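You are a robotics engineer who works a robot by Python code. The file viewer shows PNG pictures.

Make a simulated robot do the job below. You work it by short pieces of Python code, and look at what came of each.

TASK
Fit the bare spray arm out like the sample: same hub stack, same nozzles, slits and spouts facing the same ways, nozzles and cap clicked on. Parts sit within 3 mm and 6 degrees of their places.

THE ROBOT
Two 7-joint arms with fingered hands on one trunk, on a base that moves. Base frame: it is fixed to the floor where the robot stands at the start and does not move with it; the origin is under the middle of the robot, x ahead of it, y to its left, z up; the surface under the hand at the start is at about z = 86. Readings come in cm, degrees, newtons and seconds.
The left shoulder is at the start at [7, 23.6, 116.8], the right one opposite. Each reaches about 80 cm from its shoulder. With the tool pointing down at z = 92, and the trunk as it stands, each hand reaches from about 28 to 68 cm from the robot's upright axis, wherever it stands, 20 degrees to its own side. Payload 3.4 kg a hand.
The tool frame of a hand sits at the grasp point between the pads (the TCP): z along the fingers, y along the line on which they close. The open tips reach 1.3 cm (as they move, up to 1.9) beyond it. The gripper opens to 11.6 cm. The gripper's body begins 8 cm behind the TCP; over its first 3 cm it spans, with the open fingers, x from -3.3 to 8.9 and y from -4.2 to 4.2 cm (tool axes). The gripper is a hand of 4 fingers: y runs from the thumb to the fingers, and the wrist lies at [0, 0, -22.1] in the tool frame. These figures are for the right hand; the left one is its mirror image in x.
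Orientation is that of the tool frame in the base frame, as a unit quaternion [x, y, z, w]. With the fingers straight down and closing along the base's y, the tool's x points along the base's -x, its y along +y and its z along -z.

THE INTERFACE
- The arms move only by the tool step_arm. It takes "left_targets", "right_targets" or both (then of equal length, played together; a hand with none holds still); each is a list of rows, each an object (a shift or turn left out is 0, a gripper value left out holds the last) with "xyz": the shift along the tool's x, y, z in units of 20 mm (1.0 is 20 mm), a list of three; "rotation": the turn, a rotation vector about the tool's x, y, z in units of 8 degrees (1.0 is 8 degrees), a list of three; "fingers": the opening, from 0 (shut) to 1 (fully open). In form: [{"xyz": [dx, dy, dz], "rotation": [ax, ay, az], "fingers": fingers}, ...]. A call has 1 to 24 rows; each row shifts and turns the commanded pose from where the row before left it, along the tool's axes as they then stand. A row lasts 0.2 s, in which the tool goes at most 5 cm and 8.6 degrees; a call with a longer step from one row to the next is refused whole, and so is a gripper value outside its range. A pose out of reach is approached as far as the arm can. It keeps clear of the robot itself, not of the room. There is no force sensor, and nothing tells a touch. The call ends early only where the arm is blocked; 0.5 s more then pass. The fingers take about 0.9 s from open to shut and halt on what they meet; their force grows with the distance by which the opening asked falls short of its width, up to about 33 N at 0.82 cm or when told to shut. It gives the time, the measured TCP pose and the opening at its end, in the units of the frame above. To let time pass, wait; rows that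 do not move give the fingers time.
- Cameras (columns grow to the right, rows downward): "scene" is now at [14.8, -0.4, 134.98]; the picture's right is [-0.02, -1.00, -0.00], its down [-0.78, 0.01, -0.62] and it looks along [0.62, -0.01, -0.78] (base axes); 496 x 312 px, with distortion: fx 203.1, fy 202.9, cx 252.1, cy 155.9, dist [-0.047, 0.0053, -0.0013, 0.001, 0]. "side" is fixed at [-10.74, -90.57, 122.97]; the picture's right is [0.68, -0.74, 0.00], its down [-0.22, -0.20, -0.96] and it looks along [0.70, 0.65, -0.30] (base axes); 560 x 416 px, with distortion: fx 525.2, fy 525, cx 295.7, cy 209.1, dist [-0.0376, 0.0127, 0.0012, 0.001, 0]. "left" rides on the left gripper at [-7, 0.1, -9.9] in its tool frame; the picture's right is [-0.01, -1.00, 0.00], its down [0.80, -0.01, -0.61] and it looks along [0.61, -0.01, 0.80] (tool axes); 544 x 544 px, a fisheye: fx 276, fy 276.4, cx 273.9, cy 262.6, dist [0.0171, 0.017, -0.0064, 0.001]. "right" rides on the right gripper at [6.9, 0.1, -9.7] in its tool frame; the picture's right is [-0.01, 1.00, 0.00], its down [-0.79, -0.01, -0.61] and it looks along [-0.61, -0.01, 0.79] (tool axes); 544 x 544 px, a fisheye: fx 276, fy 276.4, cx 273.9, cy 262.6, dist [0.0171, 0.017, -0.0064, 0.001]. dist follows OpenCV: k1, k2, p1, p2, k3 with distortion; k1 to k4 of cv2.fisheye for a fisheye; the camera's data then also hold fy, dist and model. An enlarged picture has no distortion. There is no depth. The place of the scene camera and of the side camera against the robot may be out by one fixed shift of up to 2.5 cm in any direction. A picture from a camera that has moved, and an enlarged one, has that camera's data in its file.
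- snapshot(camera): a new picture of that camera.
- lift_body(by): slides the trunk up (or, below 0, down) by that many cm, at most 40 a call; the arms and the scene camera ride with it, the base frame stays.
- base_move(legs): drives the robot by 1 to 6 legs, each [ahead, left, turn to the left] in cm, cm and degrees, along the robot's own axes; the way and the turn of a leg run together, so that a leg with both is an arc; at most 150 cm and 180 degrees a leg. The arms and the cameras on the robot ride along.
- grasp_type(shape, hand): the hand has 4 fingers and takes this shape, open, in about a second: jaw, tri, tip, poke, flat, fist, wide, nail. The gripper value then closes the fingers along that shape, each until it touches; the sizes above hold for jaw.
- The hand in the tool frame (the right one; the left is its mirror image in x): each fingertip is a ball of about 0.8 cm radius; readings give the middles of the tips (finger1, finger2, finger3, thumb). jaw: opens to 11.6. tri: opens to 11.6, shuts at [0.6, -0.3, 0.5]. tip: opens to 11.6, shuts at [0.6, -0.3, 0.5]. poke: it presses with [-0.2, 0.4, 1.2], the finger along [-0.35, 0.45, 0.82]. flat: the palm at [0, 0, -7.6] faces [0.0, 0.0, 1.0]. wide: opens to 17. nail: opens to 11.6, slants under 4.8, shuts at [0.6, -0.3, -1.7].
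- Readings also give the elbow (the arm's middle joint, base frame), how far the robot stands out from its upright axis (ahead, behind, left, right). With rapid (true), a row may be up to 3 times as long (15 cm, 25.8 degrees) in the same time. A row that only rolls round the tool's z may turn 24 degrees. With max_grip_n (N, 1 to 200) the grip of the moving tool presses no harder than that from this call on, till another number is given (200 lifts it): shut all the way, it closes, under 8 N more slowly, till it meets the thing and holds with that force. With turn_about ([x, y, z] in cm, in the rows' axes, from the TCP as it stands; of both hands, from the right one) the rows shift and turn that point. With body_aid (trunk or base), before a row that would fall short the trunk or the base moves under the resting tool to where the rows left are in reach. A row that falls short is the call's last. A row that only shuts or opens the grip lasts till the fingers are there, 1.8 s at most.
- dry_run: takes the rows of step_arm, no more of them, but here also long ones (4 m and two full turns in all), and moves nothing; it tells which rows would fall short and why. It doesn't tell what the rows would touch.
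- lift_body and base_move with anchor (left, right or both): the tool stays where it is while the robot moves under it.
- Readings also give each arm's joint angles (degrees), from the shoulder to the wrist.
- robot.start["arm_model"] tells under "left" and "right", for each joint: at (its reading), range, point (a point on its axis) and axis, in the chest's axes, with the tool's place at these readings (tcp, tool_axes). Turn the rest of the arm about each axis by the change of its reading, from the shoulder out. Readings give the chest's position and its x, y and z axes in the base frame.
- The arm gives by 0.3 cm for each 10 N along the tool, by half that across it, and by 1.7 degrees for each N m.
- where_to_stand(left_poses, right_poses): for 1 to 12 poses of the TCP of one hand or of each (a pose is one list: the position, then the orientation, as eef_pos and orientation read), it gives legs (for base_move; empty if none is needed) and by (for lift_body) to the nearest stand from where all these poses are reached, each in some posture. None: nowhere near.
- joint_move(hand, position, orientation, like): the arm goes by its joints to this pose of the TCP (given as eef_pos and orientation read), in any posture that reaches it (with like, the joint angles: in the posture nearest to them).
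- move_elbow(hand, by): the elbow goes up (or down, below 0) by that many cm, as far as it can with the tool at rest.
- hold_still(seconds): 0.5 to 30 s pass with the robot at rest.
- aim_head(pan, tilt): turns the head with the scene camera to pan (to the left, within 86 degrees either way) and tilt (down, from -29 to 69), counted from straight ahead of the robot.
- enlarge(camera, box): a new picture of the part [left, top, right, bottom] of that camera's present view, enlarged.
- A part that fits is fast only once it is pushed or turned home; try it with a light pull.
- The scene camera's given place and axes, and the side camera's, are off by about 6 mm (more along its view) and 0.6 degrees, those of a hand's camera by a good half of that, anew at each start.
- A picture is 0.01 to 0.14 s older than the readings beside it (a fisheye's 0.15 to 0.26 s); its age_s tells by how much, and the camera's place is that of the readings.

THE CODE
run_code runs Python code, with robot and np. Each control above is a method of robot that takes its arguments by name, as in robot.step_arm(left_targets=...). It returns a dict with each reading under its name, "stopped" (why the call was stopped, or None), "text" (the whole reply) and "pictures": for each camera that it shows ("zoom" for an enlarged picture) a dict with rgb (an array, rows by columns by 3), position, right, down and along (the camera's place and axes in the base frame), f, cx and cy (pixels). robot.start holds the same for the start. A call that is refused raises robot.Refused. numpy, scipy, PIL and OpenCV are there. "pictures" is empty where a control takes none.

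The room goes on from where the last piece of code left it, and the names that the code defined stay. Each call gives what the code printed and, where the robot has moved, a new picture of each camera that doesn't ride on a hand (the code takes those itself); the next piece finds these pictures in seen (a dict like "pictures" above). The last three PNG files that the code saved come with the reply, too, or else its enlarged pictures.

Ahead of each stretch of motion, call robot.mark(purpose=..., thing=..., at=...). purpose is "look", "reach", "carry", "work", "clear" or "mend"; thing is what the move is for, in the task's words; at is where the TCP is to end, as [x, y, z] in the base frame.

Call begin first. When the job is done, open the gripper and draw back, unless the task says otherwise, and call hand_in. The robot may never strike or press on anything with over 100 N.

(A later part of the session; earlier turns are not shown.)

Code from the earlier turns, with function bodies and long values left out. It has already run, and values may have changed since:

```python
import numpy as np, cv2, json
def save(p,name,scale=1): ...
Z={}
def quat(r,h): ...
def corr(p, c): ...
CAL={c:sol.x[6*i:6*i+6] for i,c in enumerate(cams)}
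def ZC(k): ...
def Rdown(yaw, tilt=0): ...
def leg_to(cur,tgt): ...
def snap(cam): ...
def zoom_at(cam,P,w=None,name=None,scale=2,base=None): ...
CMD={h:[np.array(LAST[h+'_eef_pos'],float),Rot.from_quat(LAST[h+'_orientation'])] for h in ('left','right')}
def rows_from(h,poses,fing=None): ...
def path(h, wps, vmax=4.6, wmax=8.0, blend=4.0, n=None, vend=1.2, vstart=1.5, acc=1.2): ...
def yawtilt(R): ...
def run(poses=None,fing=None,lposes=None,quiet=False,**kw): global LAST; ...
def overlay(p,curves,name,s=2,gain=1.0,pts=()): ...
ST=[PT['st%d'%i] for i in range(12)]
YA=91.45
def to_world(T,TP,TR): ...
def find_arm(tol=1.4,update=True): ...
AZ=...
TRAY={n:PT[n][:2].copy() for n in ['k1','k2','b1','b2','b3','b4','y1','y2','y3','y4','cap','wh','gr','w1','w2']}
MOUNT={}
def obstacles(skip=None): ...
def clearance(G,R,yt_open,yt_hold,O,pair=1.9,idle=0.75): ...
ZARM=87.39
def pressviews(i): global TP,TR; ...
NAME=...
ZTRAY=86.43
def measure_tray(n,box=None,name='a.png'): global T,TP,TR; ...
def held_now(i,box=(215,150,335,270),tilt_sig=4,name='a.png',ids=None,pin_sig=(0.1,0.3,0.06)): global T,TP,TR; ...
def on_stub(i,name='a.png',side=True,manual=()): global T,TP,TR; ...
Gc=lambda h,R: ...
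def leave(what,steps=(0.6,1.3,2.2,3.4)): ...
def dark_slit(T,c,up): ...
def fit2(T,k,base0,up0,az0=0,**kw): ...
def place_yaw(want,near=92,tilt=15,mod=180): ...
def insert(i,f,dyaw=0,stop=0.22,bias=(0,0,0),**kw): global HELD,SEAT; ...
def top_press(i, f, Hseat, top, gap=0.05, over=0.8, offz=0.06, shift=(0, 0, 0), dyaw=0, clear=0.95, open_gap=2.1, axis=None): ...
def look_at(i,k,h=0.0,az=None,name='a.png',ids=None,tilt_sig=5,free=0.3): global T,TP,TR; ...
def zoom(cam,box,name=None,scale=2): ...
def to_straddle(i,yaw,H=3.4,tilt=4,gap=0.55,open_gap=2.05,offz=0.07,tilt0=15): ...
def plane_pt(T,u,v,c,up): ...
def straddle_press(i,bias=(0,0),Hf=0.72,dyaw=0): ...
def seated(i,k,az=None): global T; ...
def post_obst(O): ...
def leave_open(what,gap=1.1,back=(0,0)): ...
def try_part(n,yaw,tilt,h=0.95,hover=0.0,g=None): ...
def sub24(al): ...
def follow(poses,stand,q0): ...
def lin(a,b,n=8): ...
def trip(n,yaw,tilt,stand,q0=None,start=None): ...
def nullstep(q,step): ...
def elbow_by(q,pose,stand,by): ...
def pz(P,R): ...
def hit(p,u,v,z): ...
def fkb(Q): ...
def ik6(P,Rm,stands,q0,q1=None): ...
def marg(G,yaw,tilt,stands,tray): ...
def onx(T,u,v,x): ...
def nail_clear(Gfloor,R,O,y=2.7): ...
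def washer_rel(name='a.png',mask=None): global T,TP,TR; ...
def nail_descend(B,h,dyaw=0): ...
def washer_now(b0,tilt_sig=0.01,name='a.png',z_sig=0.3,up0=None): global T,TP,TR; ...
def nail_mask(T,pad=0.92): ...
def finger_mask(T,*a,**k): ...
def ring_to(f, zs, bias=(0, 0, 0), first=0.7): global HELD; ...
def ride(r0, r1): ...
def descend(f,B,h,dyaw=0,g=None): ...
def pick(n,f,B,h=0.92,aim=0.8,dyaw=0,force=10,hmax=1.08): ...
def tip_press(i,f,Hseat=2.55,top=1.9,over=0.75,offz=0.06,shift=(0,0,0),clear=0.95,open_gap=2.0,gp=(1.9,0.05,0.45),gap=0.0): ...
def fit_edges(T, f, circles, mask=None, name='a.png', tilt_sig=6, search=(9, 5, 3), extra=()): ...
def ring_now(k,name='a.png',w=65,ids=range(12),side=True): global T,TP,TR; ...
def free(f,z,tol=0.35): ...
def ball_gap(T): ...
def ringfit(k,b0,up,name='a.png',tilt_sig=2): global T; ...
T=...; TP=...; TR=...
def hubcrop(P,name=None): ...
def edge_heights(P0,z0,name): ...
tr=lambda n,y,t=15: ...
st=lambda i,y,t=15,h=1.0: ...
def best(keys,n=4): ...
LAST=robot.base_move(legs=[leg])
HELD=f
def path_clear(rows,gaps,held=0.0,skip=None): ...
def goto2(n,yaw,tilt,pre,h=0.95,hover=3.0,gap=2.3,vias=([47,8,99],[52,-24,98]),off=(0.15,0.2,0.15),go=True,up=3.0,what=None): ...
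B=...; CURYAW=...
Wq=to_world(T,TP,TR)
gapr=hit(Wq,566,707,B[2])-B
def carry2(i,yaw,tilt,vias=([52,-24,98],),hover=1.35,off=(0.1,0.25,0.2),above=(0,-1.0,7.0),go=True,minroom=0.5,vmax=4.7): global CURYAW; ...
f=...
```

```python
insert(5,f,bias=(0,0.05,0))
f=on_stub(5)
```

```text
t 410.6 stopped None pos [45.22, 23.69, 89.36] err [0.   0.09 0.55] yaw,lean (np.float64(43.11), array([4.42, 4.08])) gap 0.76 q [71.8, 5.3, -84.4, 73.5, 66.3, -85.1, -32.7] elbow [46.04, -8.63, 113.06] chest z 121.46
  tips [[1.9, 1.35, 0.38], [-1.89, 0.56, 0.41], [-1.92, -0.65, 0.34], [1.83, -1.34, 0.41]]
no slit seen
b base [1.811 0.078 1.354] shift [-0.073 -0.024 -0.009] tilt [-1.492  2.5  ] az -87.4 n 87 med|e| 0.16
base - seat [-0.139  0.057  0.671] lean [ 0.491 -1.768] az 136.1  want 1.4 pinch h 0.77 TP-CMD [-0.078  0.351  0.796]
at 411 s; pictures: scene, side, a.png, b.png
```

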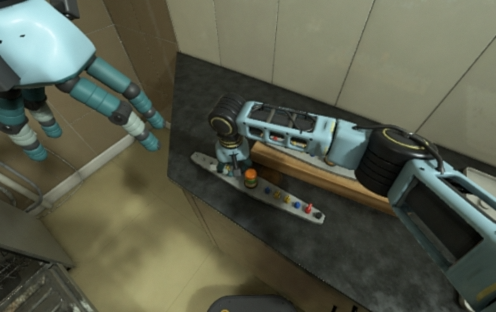

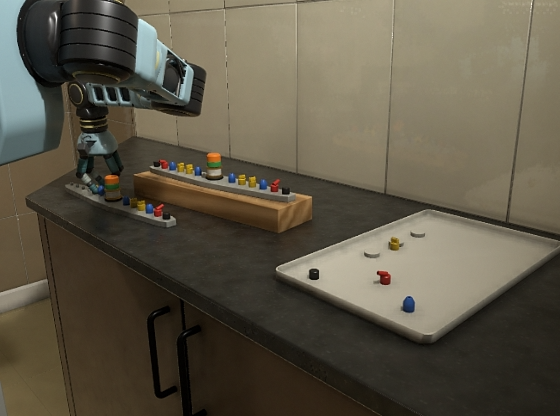

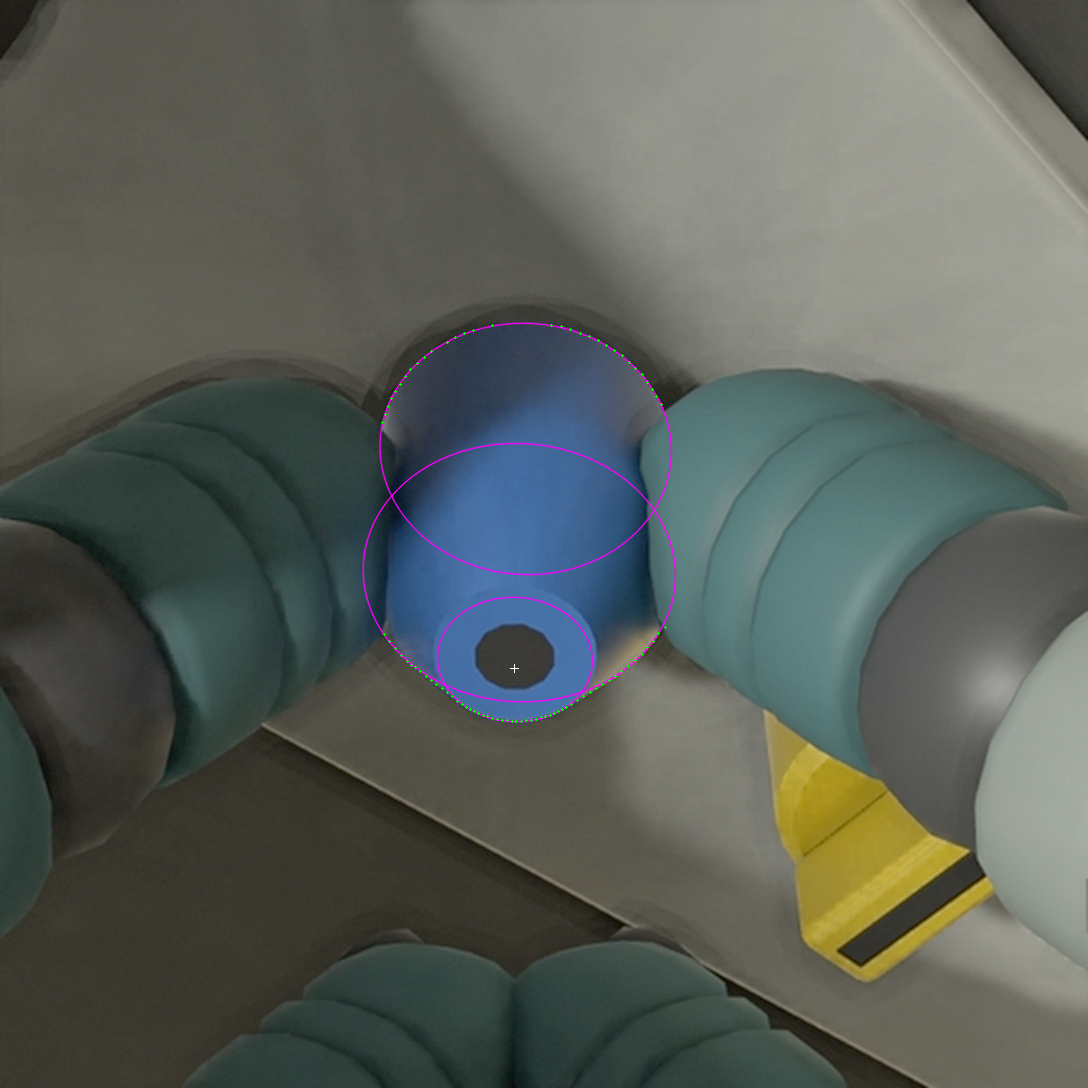

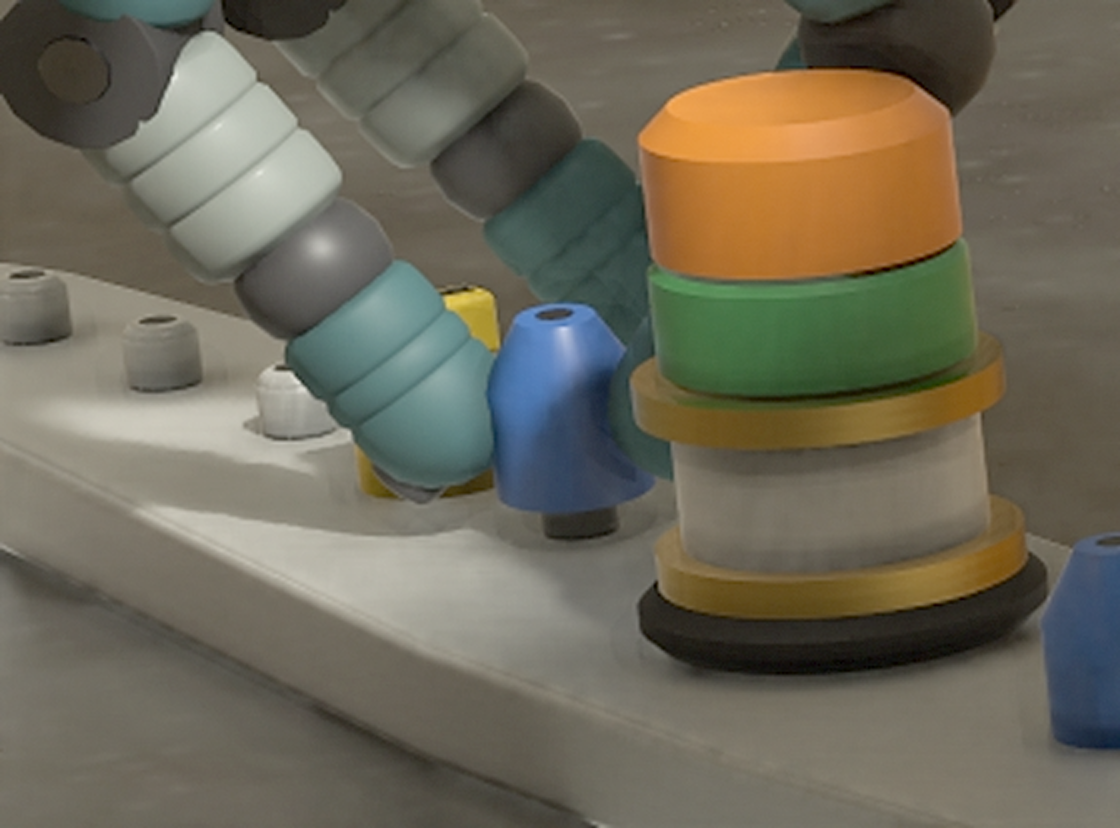

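```python
TP=np.array([*ST[5][:2],ZARM+0.45])-TR.apply(f['b']); print(TP-CMD['right'][0]); HELD=f
tip_press(5,f,offz=0.3,open_gap=1.95)
pressviews(5)
```

```text
[0.061 0.294 0.575]
shift [0.115 0.15  0.   ] lat [0.038 0.036 0.   ]
t 414.2 stopped None pos [45.39, 24.07, 90.53] err [0.03 0.29 0.99] yaw,lean (np.float64(43.11), array([4.27, 4.15])) gap 0.0 q [72.6, 4.8, -83.2, 72.8, 66.9, -86.3, -33.4] elbow [46.07, -8.16, 113.84] chest z 121.63
  tips [[1.91, 0.49, 0.23], [-1.89, 0.6, 0.48], [-1.94, -0.59, 0.53], [1.8, -0.6, 0.45]]
no slit seen
[0.034 0.095 2.513] TP-CMD [0.028 0.409 1.003]
at 414 s; pictures: scene, side, a.png, b.png
```

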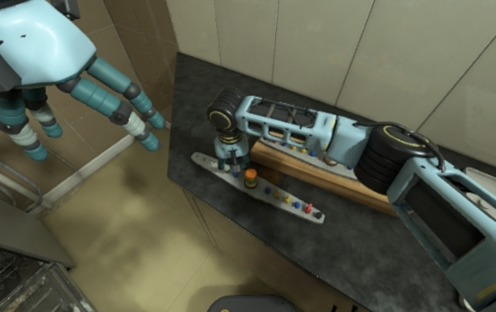

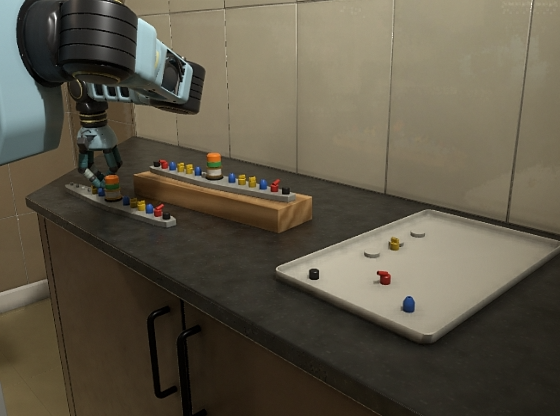

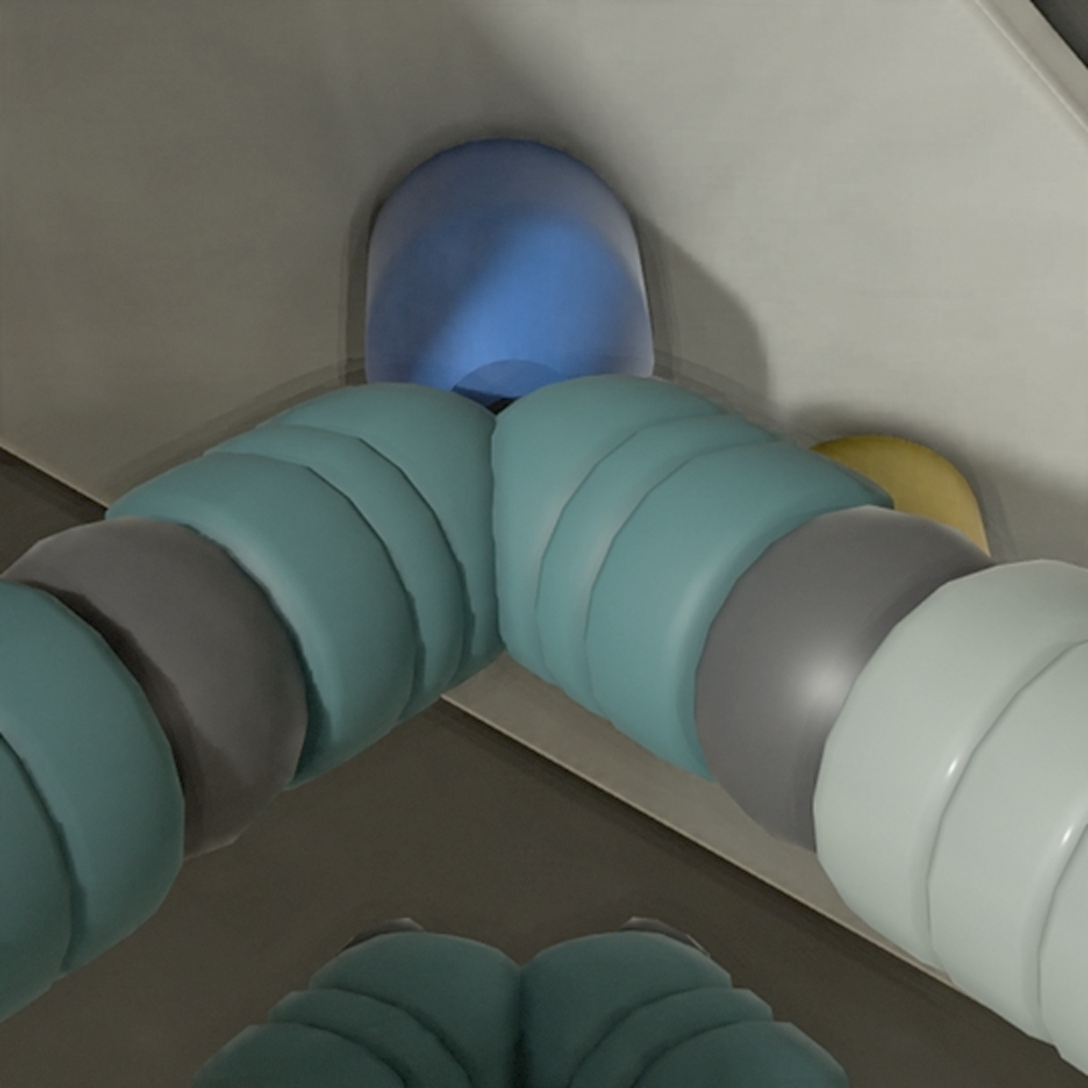

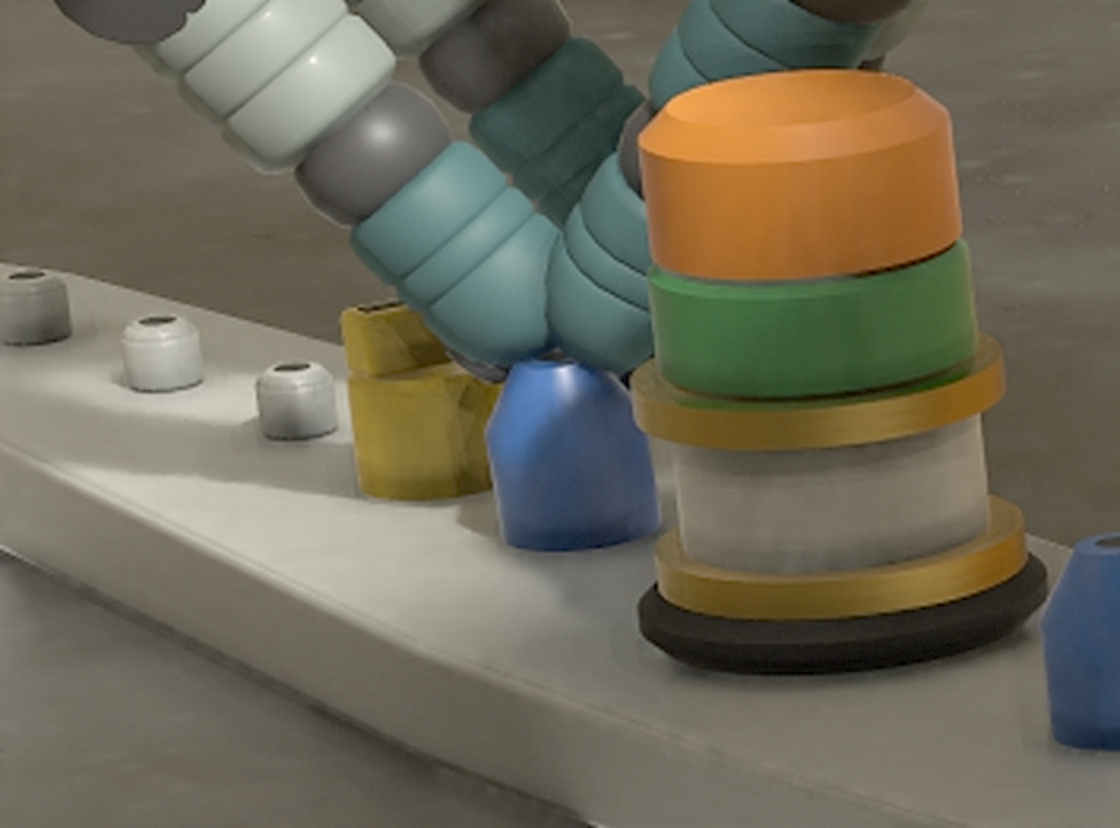

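```python
MOUNT[5]='b2'
O=obstacles(3)
print('place',[(y,clearance([*ST[3][:2],ZARM+1.35],Rdown(y,15),1.8,1.4,O)[0]) for y in (-55,-50,-46,-42,-38,120,130,138)])
print('straddle',[(H,clearance([*ST[3][:2],ZARM+H],Rdown(1.5,4),1.2,1.1,O,idle=0.7)) for H in (1.45,1.9)])
O=obstacles('y2'); print('pick',[(y,clearance([*TRAY['y2'],ZTRAY+0.95],Rdown(y,15),1.95,1.4,O)[0]) for y in range(20,45,3)])
S=np.array([[5.0+0.025*(y+27),y,h,z] for y in (0,2,4,6,8) for h in (15,20,23,26,30) for z in (120,122,124,126)])
trq=lambda n,y,t=15: marg([*TRAY[n],ZTRAY+0.95],y,t,S,True); stq=lambda i,y,t=15,h=1.0: marg([*ST[i][:2],ZARM+h],y,t,S,False)
MM={'b1':trq('b1',40,8),'r1':trq('r1',-23),'k1':trq('k1',0,8),'s3':stq(3,-42),'s3p':stq(3,2,4),'s2':stq(2,45,8),'s1':stq(1,2),'s1p':stq(1,2,4),'s0':stq(0,50,8),'s0_92':stq(0,92,8)}
for ymax in (2,4,6,8):
    m=np.min([v[0] for k,v in MM.items() if k!='s0_92'],0)-100*(S[:,1]>ymax); j=m.argmax(); print(S[j],{k:(round(v[0][j]),round(v[1][j])) for k,v in MM.items()})
pc=snap('scene'); save(pc,'a.png',2); q=corr(pc,CAL['scene'])
```

```text
place [(-55, -0.11), (-50, -0.01), (-46, 0.1), (-42, 0.21), (-38, 0.35), (120, 0.84), (130, 0.72), (138, 0.39)]
straddle [(1.45, (-0.03, 'y1')), (1.9, (0.28, 'y1'))]
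pick [(20, 0.3), (23, 0.36), (26, 0.4), (29, 0.36), (32, 0.3), (35, 0.24), (38, 0.17), (41, 0.11), (44, 0.04)]
[  5.725   2.     30.    122.   ] {'b1': (17, -163), 'r1': (13, -75), 'k1': (4, -86), 's3': (8, 51), 's3p': (19, 6), 's2': (23, -37), 's1': (13, 5), 's1p': (12, -3), 's0': (5, -53), 's0_92': (5, -96)}
[  5.775   4.     30.    126.   ] {'b1': (18, -171), 'r1': (18, -79), 'k1': (8, -90), 's3': (15, 55), 's3p': (26, 8), 's2': (26, -34), 's1': (16, 10), 's1p': (16, 2), 's0': (10, -47), 's0_92': (11, -91)}
[  5.825   6.     26.    124.   ] {'b1': (24, -171), 'r1': (23, -81), 'k1': (12, -91), 's3': (11, 53), 's3p': (22, 7), 's2': (26, -36), 's1': (16, 8), 's1p': (16, 1), 's0': (10, -48), 's0_92': (11, -92)}
[  5.875   8.     26.    124.   ] {'b1': (15, -177), 'r1': (24, -86), 'k1': (13, -96), 's3': (11, 55), 's3p': (22, 8), 's2': (27, -34), 's1': (21, 11), 's1p': (21, 3), 's0': (16, -45), 's0_92': (17, -88)}
at 414 s; pictures: a.png
```

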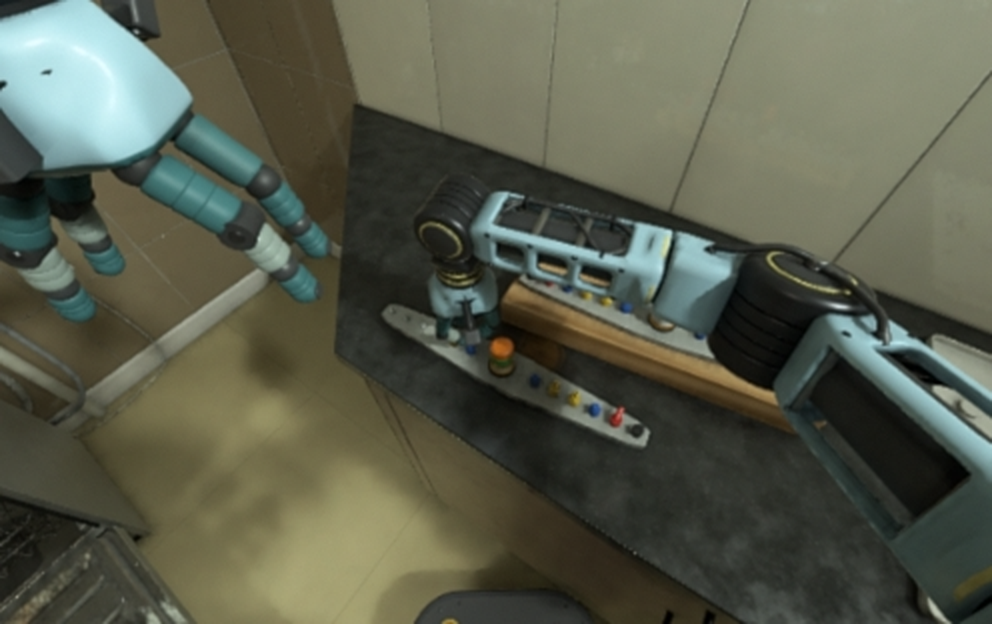

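```python
for z in (0,10,20): print(z,[hit(q,u,v,z)[:2].round(0) for u,v in [(148,535),(115,528),(195,620),(80,440)]])
print('base front',[hit(q,u,v,28)[:2].round(0) for u,v in [(420,620),(470,592),(550,590),(590,620)]])
print(LAST['stands out'],LAST['robot x, y, heading'],LAST['left_eef_pos'],LAST['left_elbow'])
```

```text
0 [array([-23., 108.]), array([-28., 119.]), array([-28.,  76.]), array([-19., 160.])]
10 [array([-20., 100.]), array([-24., 111.]), array([-25.,  70.]), array([-17., 149.])]
20 [array([-17.,  93.]), array([-21., 102.]), array([-21.,  65.]), array([-14., 137.])]
base front [array([ 9., 18.]), array([19., 11.]), array([29., -4.]), array([ 29., -15.])]
[53.5, 26.3, 50.5, 29.7] [5.31, -6.73, 32.5] [22.64, 25.11, 122.01] [0.14, 42.5, 132.58]
at 414 s; pictures: none, as the robot has not moved
```

```python
c,Rc=CMD['right']; robot.mark(purpose='clear',thing='blue nozzle',at=[float(x) for x in c+[0,0,4.3]])
pre=([(c+[0,0,z],Rc) for z in (0.45,0.9,1.9,3.6)],[None]*4)
if goto2('y2',26,15,pre,vias=([47,8,99.3],[53,-22,98]),up=3.4):
    CURYAW=26; f,B=measure_tray('y2'); save(snap('right'),'b.png',2); find_arm()
```

```text
23 rows; least room (1.8, 'sample') [(1.9, 'stack'), (2.6, 'stack'), (3.3, 'stack'), (5.0, 'stack'), (7.5, 'sample'), (6.3, 'shub')]
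t 420.1 stopped None pos [65.42, -43.79, 91.7] err [0.24 0.27 0.42] yaw,lean (np.float64(25.98), array([13.37,  6.7 ])) gap 2.33 q [67.0, 113.0, -91.5, 93.1, 103.3, -52.5, -107.7] elbow [31.99, -48.98, 124.79] chest z 121.49
  tips [[1.89, 1.84, 0.58], [-1.87, 1.83, 0.44], [-2.02, -2.02, 0.29], [1.74, -1.97, 0.46]]
y base [2.977 0.094 4.514] shift [-0.028 -0.016 -0.014] tilt [-0. -0.] az -128.3 n 117 med|e| 0.15
y2 at [ 63.871 -44.436  86.569] az 77.7 TP-CMD [0.267 0.276 0.425]
arm [44.288 17.336  1.586] from stubs [0, 1, 2, 3] median res 0.028
at 420 s; pictures: scene, side, a.png, b.png
```

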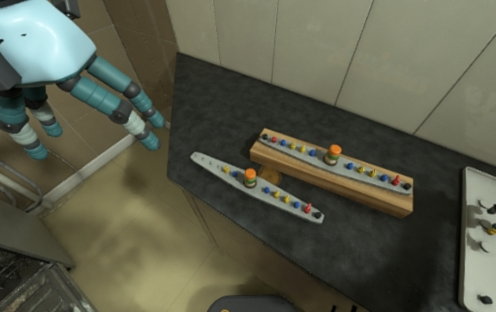

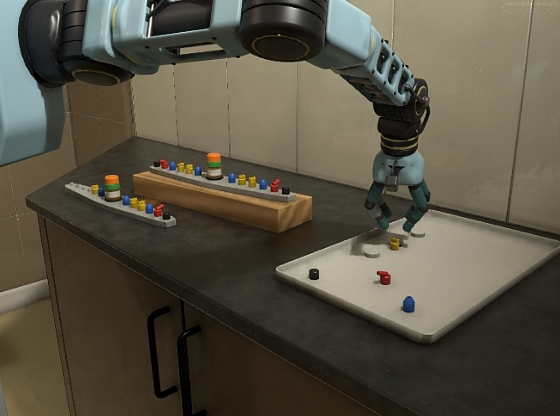

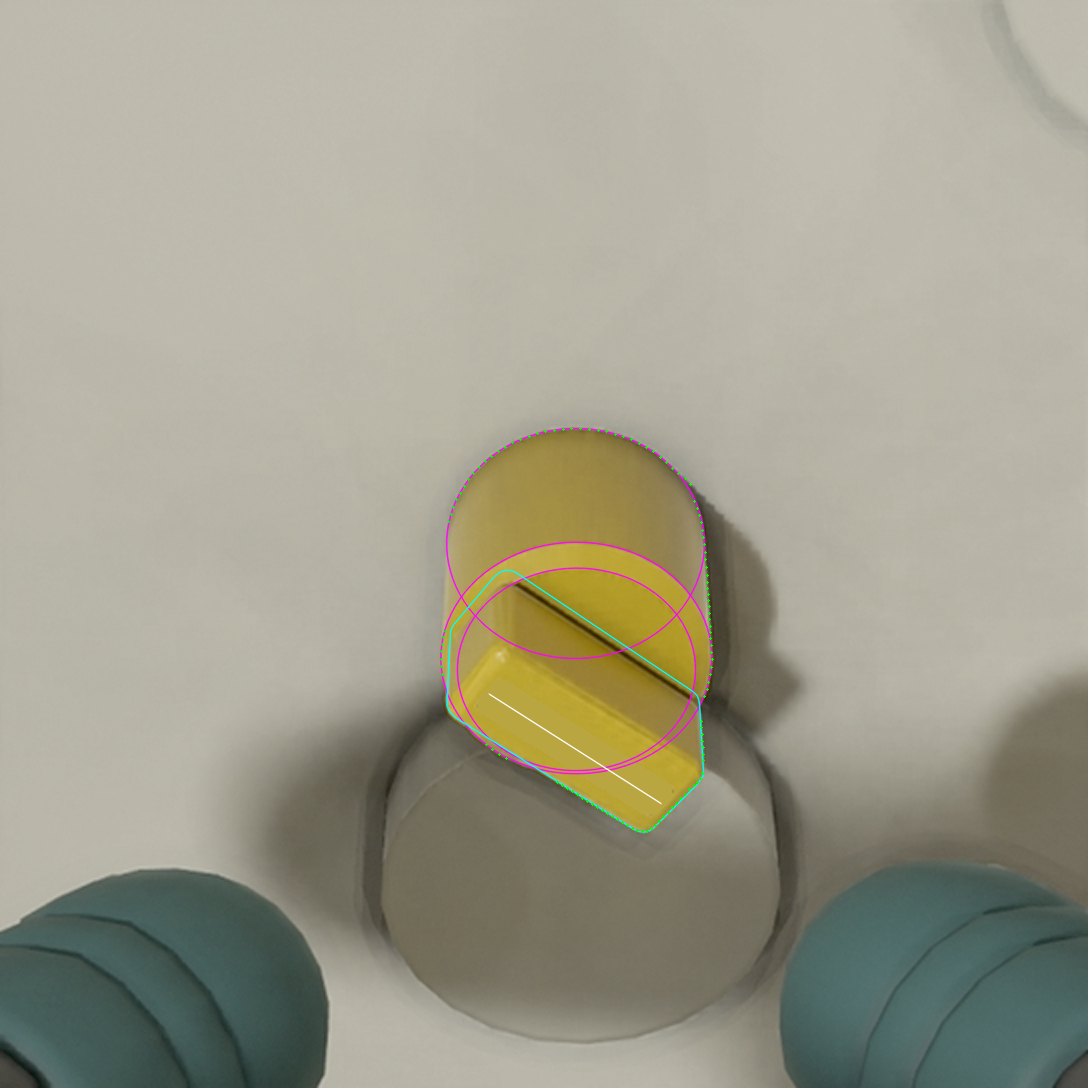

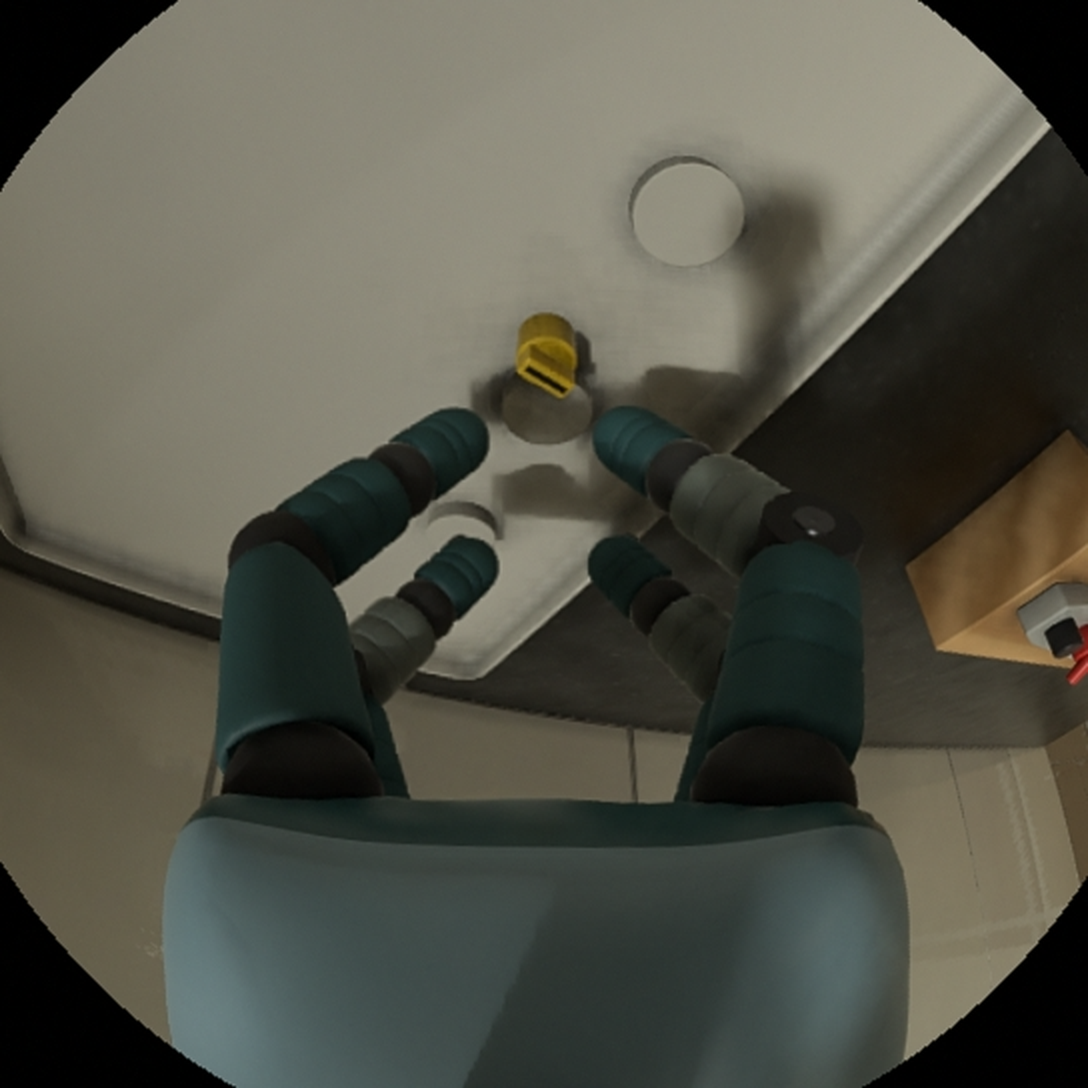

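```python
AZ['y2']=77.7
print(pick('y2',f,B,h=0.92,aim=0.82))
```

```text
t 421.4 stopped None pos [65.36, -43.72, 88.38] err [0.22 0.25 0.37] yaw,lean (np.float64(26.19), array([13.22,  6.81])) gap 2.33 q [66.0, 110.2, -95.9, 91.2, 104.1, -47.2, -108.4] elbow [32.84, -48.69, 123.84] chest z 121.49
  tips [[1.89, 1.84, 0.58], [-1.87, 1.83, 0.44], [-2.02, -2.02, 0.29], [1.74, -1.97, 0.46]]
y base [ 2.248 -0.161  1.607] shift [-0.055 -0.012 -0.034] tilt [-0. -0.] az -128.2 n 165 med|e| 0.17
pinch rel. base [-0.049 -0.157  1.087] az 77.9
t 423.5 stopped None pos [65.25, -43.8, 88.28] err [0.09 0.33 0.35] yaw,lean (np.float64(26.08), array([13.15,  6.66])) gap 0.83 q [66.1, 110.0, -96.1, 90.7, 104.3, -47.1, -108.8] elbow [33.13, -48.75, 123.81] chest z 121.49
  tips [[1.86, 1.4, 0.38], [-1.96, 0.47, 0.46], [-1.92, -0.73, 0.51], [1.85, -1.57, 0.4]]
y base [2.133 0.026 1.367] shift [ 0.078 -0.031  0.073] tilt [-0.645 -0.75 ] az -130.7 n 142 med|e| 0.32
held: pinch rel. base [0.012 0.02  0.825]
y base [ 2.122 -0.01   1.321] shift [0.014 0.016 0.033] tilt [0.71  0.429] az -131.8 n 128 med|e| 0.17
tip distance 2.82 moved 0.06
True
at 425 s; pictures: scene, side, b.png, a.png, c.png
```

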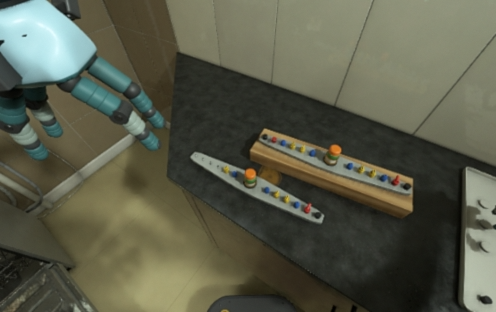

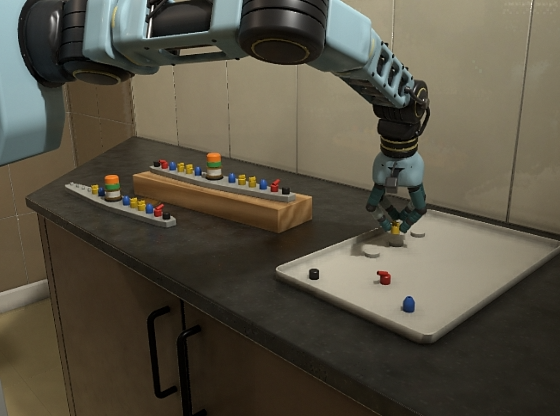

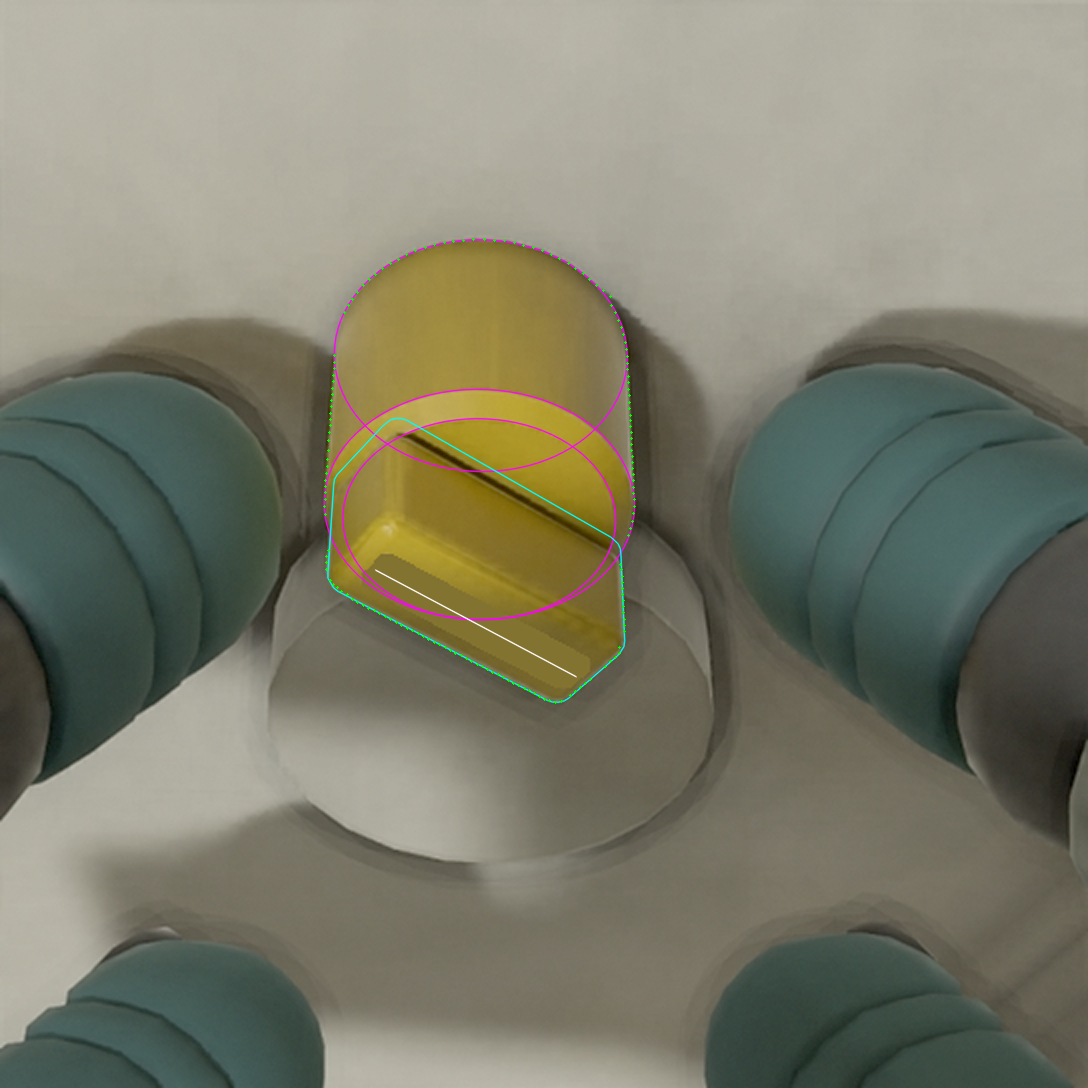

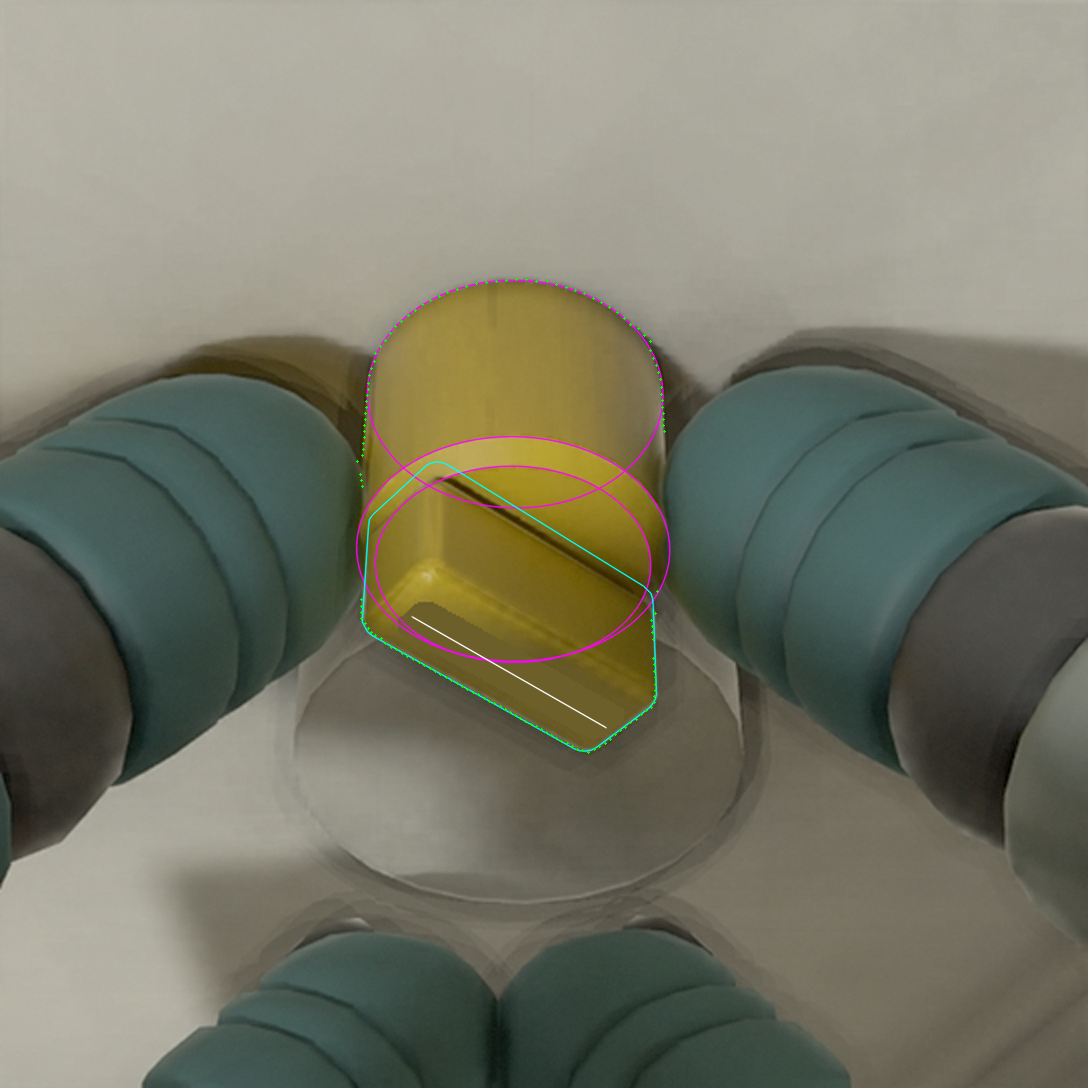

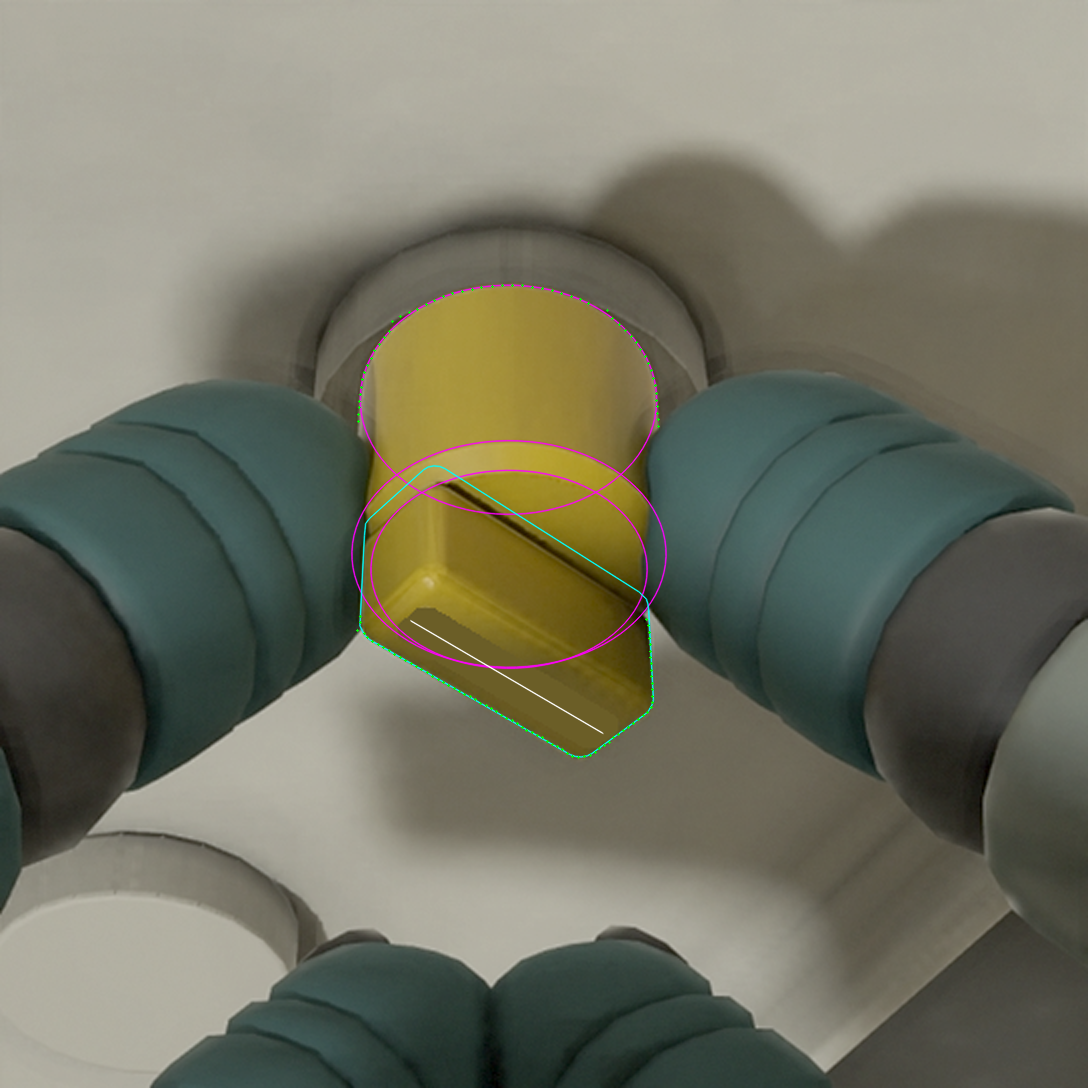

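```python
del TRAY['y2']
c,Rc=CMD['right']; yaw=place_yaw(YA-90,near=130,tilt=15); print(yaw)
robot.mark(purpose='carry',thing='yellow nozzle',at=[float(x) for x in ST[3]+[-1.2,1.3,2]])
run(path('right',[(c+[-1.5,0.5,3.5],Rdown(38,15)),(c+[-6,3,6.5],Rdown(62,15))],vmax=3.5,vstart=1.2,vend=1.0,acc=1.2),quiet=True)
r0=LAST; leg=leg_to(r0['robot x, y, heading'],(5.35,6.3,27)); print(leg)
LAST=robot.base_move(legs=[leg]); print(LAST['stopped'],LAST['robot x, y, heading'],LAST['chest position'],LAST['time_s']); ride(r0,LAST)
print(CMD['right'][0],np.array(LAST['right_eef_pos'])-CMD['right'][0], np.degrees((quat(LAST,'right')*CMD['right'][1].inv()).as_rotvec()))
CURYAW=yawtilt(CMD['right'][1])[0]
def carry3(i,yaw,tilt,vias,hover=1.35,off=(0.1,0.3,0.25),above=(0,-0.6,5.5),go=True,minroom=0.4,first=None,pre_dy=-10):
    global CURYAW
    c,Rc=CMD['right']; y0=CURYAW; t0=np.degrees(np.arccos(-Rc.apply([0,0,1])[2])); R1=Rdown(yaw,tilt)
    goal=ST[i]+[0,0,hover]-R1.apply(HELD['b'])-np.array(off)
    W=([c+np.array(first)] if first is not None else [])+[np.array(v,float) for v in vias]+[goal+np.array(above),goal+[0,0,2.2],goal]
    s=np.cumsum([np.linalg.norm(b-a) for a,b in zip([c]+W[:-3],W[:-2])]); s=s/s[-1]; s=np.r_[np.minimum(1,(s-(s[0] if first is not None else 0))/(0.9-(s[0] if first is not None else 0))),1,1]
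    wps=[(w,Rdown(y0+(yaw-y0)*k,t0+(tilt-t0)*k)) for w,k in zip(W,s)]
    pp=path('right',wps,vmax=4.7,vstart=1.6,vend=0.8,acc=1.3,blend=3.5)
    cl=path_clear(pp,[1.2]*len(pp),held=0.1,skip=i); print(len(pp),'rows; least room',min(cl),cl[-7:])
    r=robot.dry_run(right_targets=rows_from('right',pp[-23:]+[(goal-[0,0,hover+1.0],R1)]))
    if 'every row' not in r['text'] or min(cl)[0]<minroom: print(r['text']); return False
    if not go: return True
    robot.mark(purpose='carry',thing=NAME[HELD['k']],at=[float(x) for x in goal-[0,0,hover+0.3]])
    if len(pp)>24:
        k=len(pp)-24; run(pp[:k],quiet=True); run(pp[k:])
    else: run(pp)
    CURYAW=yaw; return True
if not LAST['stopped'] and carry3(3,yaw,15,vias=([49,-12,99],[44.5,17,99])):
    f=held_now(3,ids=[0,1,2,3,4,5,6,7]); save(snap('right'),'b.png',2)
```

```text
133.2857986937338
[6.507889543537872, 11.305804186380694, -5.5]
None [5.48, 6.53, 26.8] [5.52, 6.68, 121.73] 428.4
[ 55.255 -32.924  97.467] [0.525 0.254 0.283] [-0.132  0.067  0.135]
17 rows; least room (0.9, 'y1') [(5.3, 'stack'), (3.9, 'stack'), (3.3, 'stack'), (5.5, 'stack'), (4.0, 'y1'), (1.8, 'y1'), (0.9, 'y1')]
t 432.4 stopped None pos [42.97, 30.02, 91.28] err [0.28 0.35 0.25] yaw,lean (np.float64(133.37), array([-10.34,  10.76])) gap 0.85 q [72.0, 18.0, -83.7, 89.1, 81.9, -78.2, -127.3] elbow [47.88, -4.99, 113.23] chest z 121.47
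  tips [[1.86, 1.4, 0.38], [-1.79, 0.48, 0.44], [-1.95, -0.7, 0.35], [1.78, -1.42, 0.36]]
marks [(3, 0.93, 0.25), (4, 'y', 0.45), (5, 'b', 0.31)] used [(3, 0.0), (4, 0.008), (5, 0.005)] dpose [ 0.15   0.056  0.008  0.002 -0.    -0.152]
y base [ 2.129 -0.022  1.302] shift [ 0.006 -0.032  0.023] tilt [-0.378 -0.19 ] az -133.7 n 121 med|e| 0.14
outline az 179.7 slit offset [-0.025  0.006  0.   ] size [0.213 1.266]
base - stub top [0.274 0.131 1.408] axis lean deg [-0.206  0.388] az 179.7 want 1.6 pinch h 0.76 TP-CMD [0.355 0.426 0.294]
at 432 s; pictures: scene, side, a.png, b.png
```

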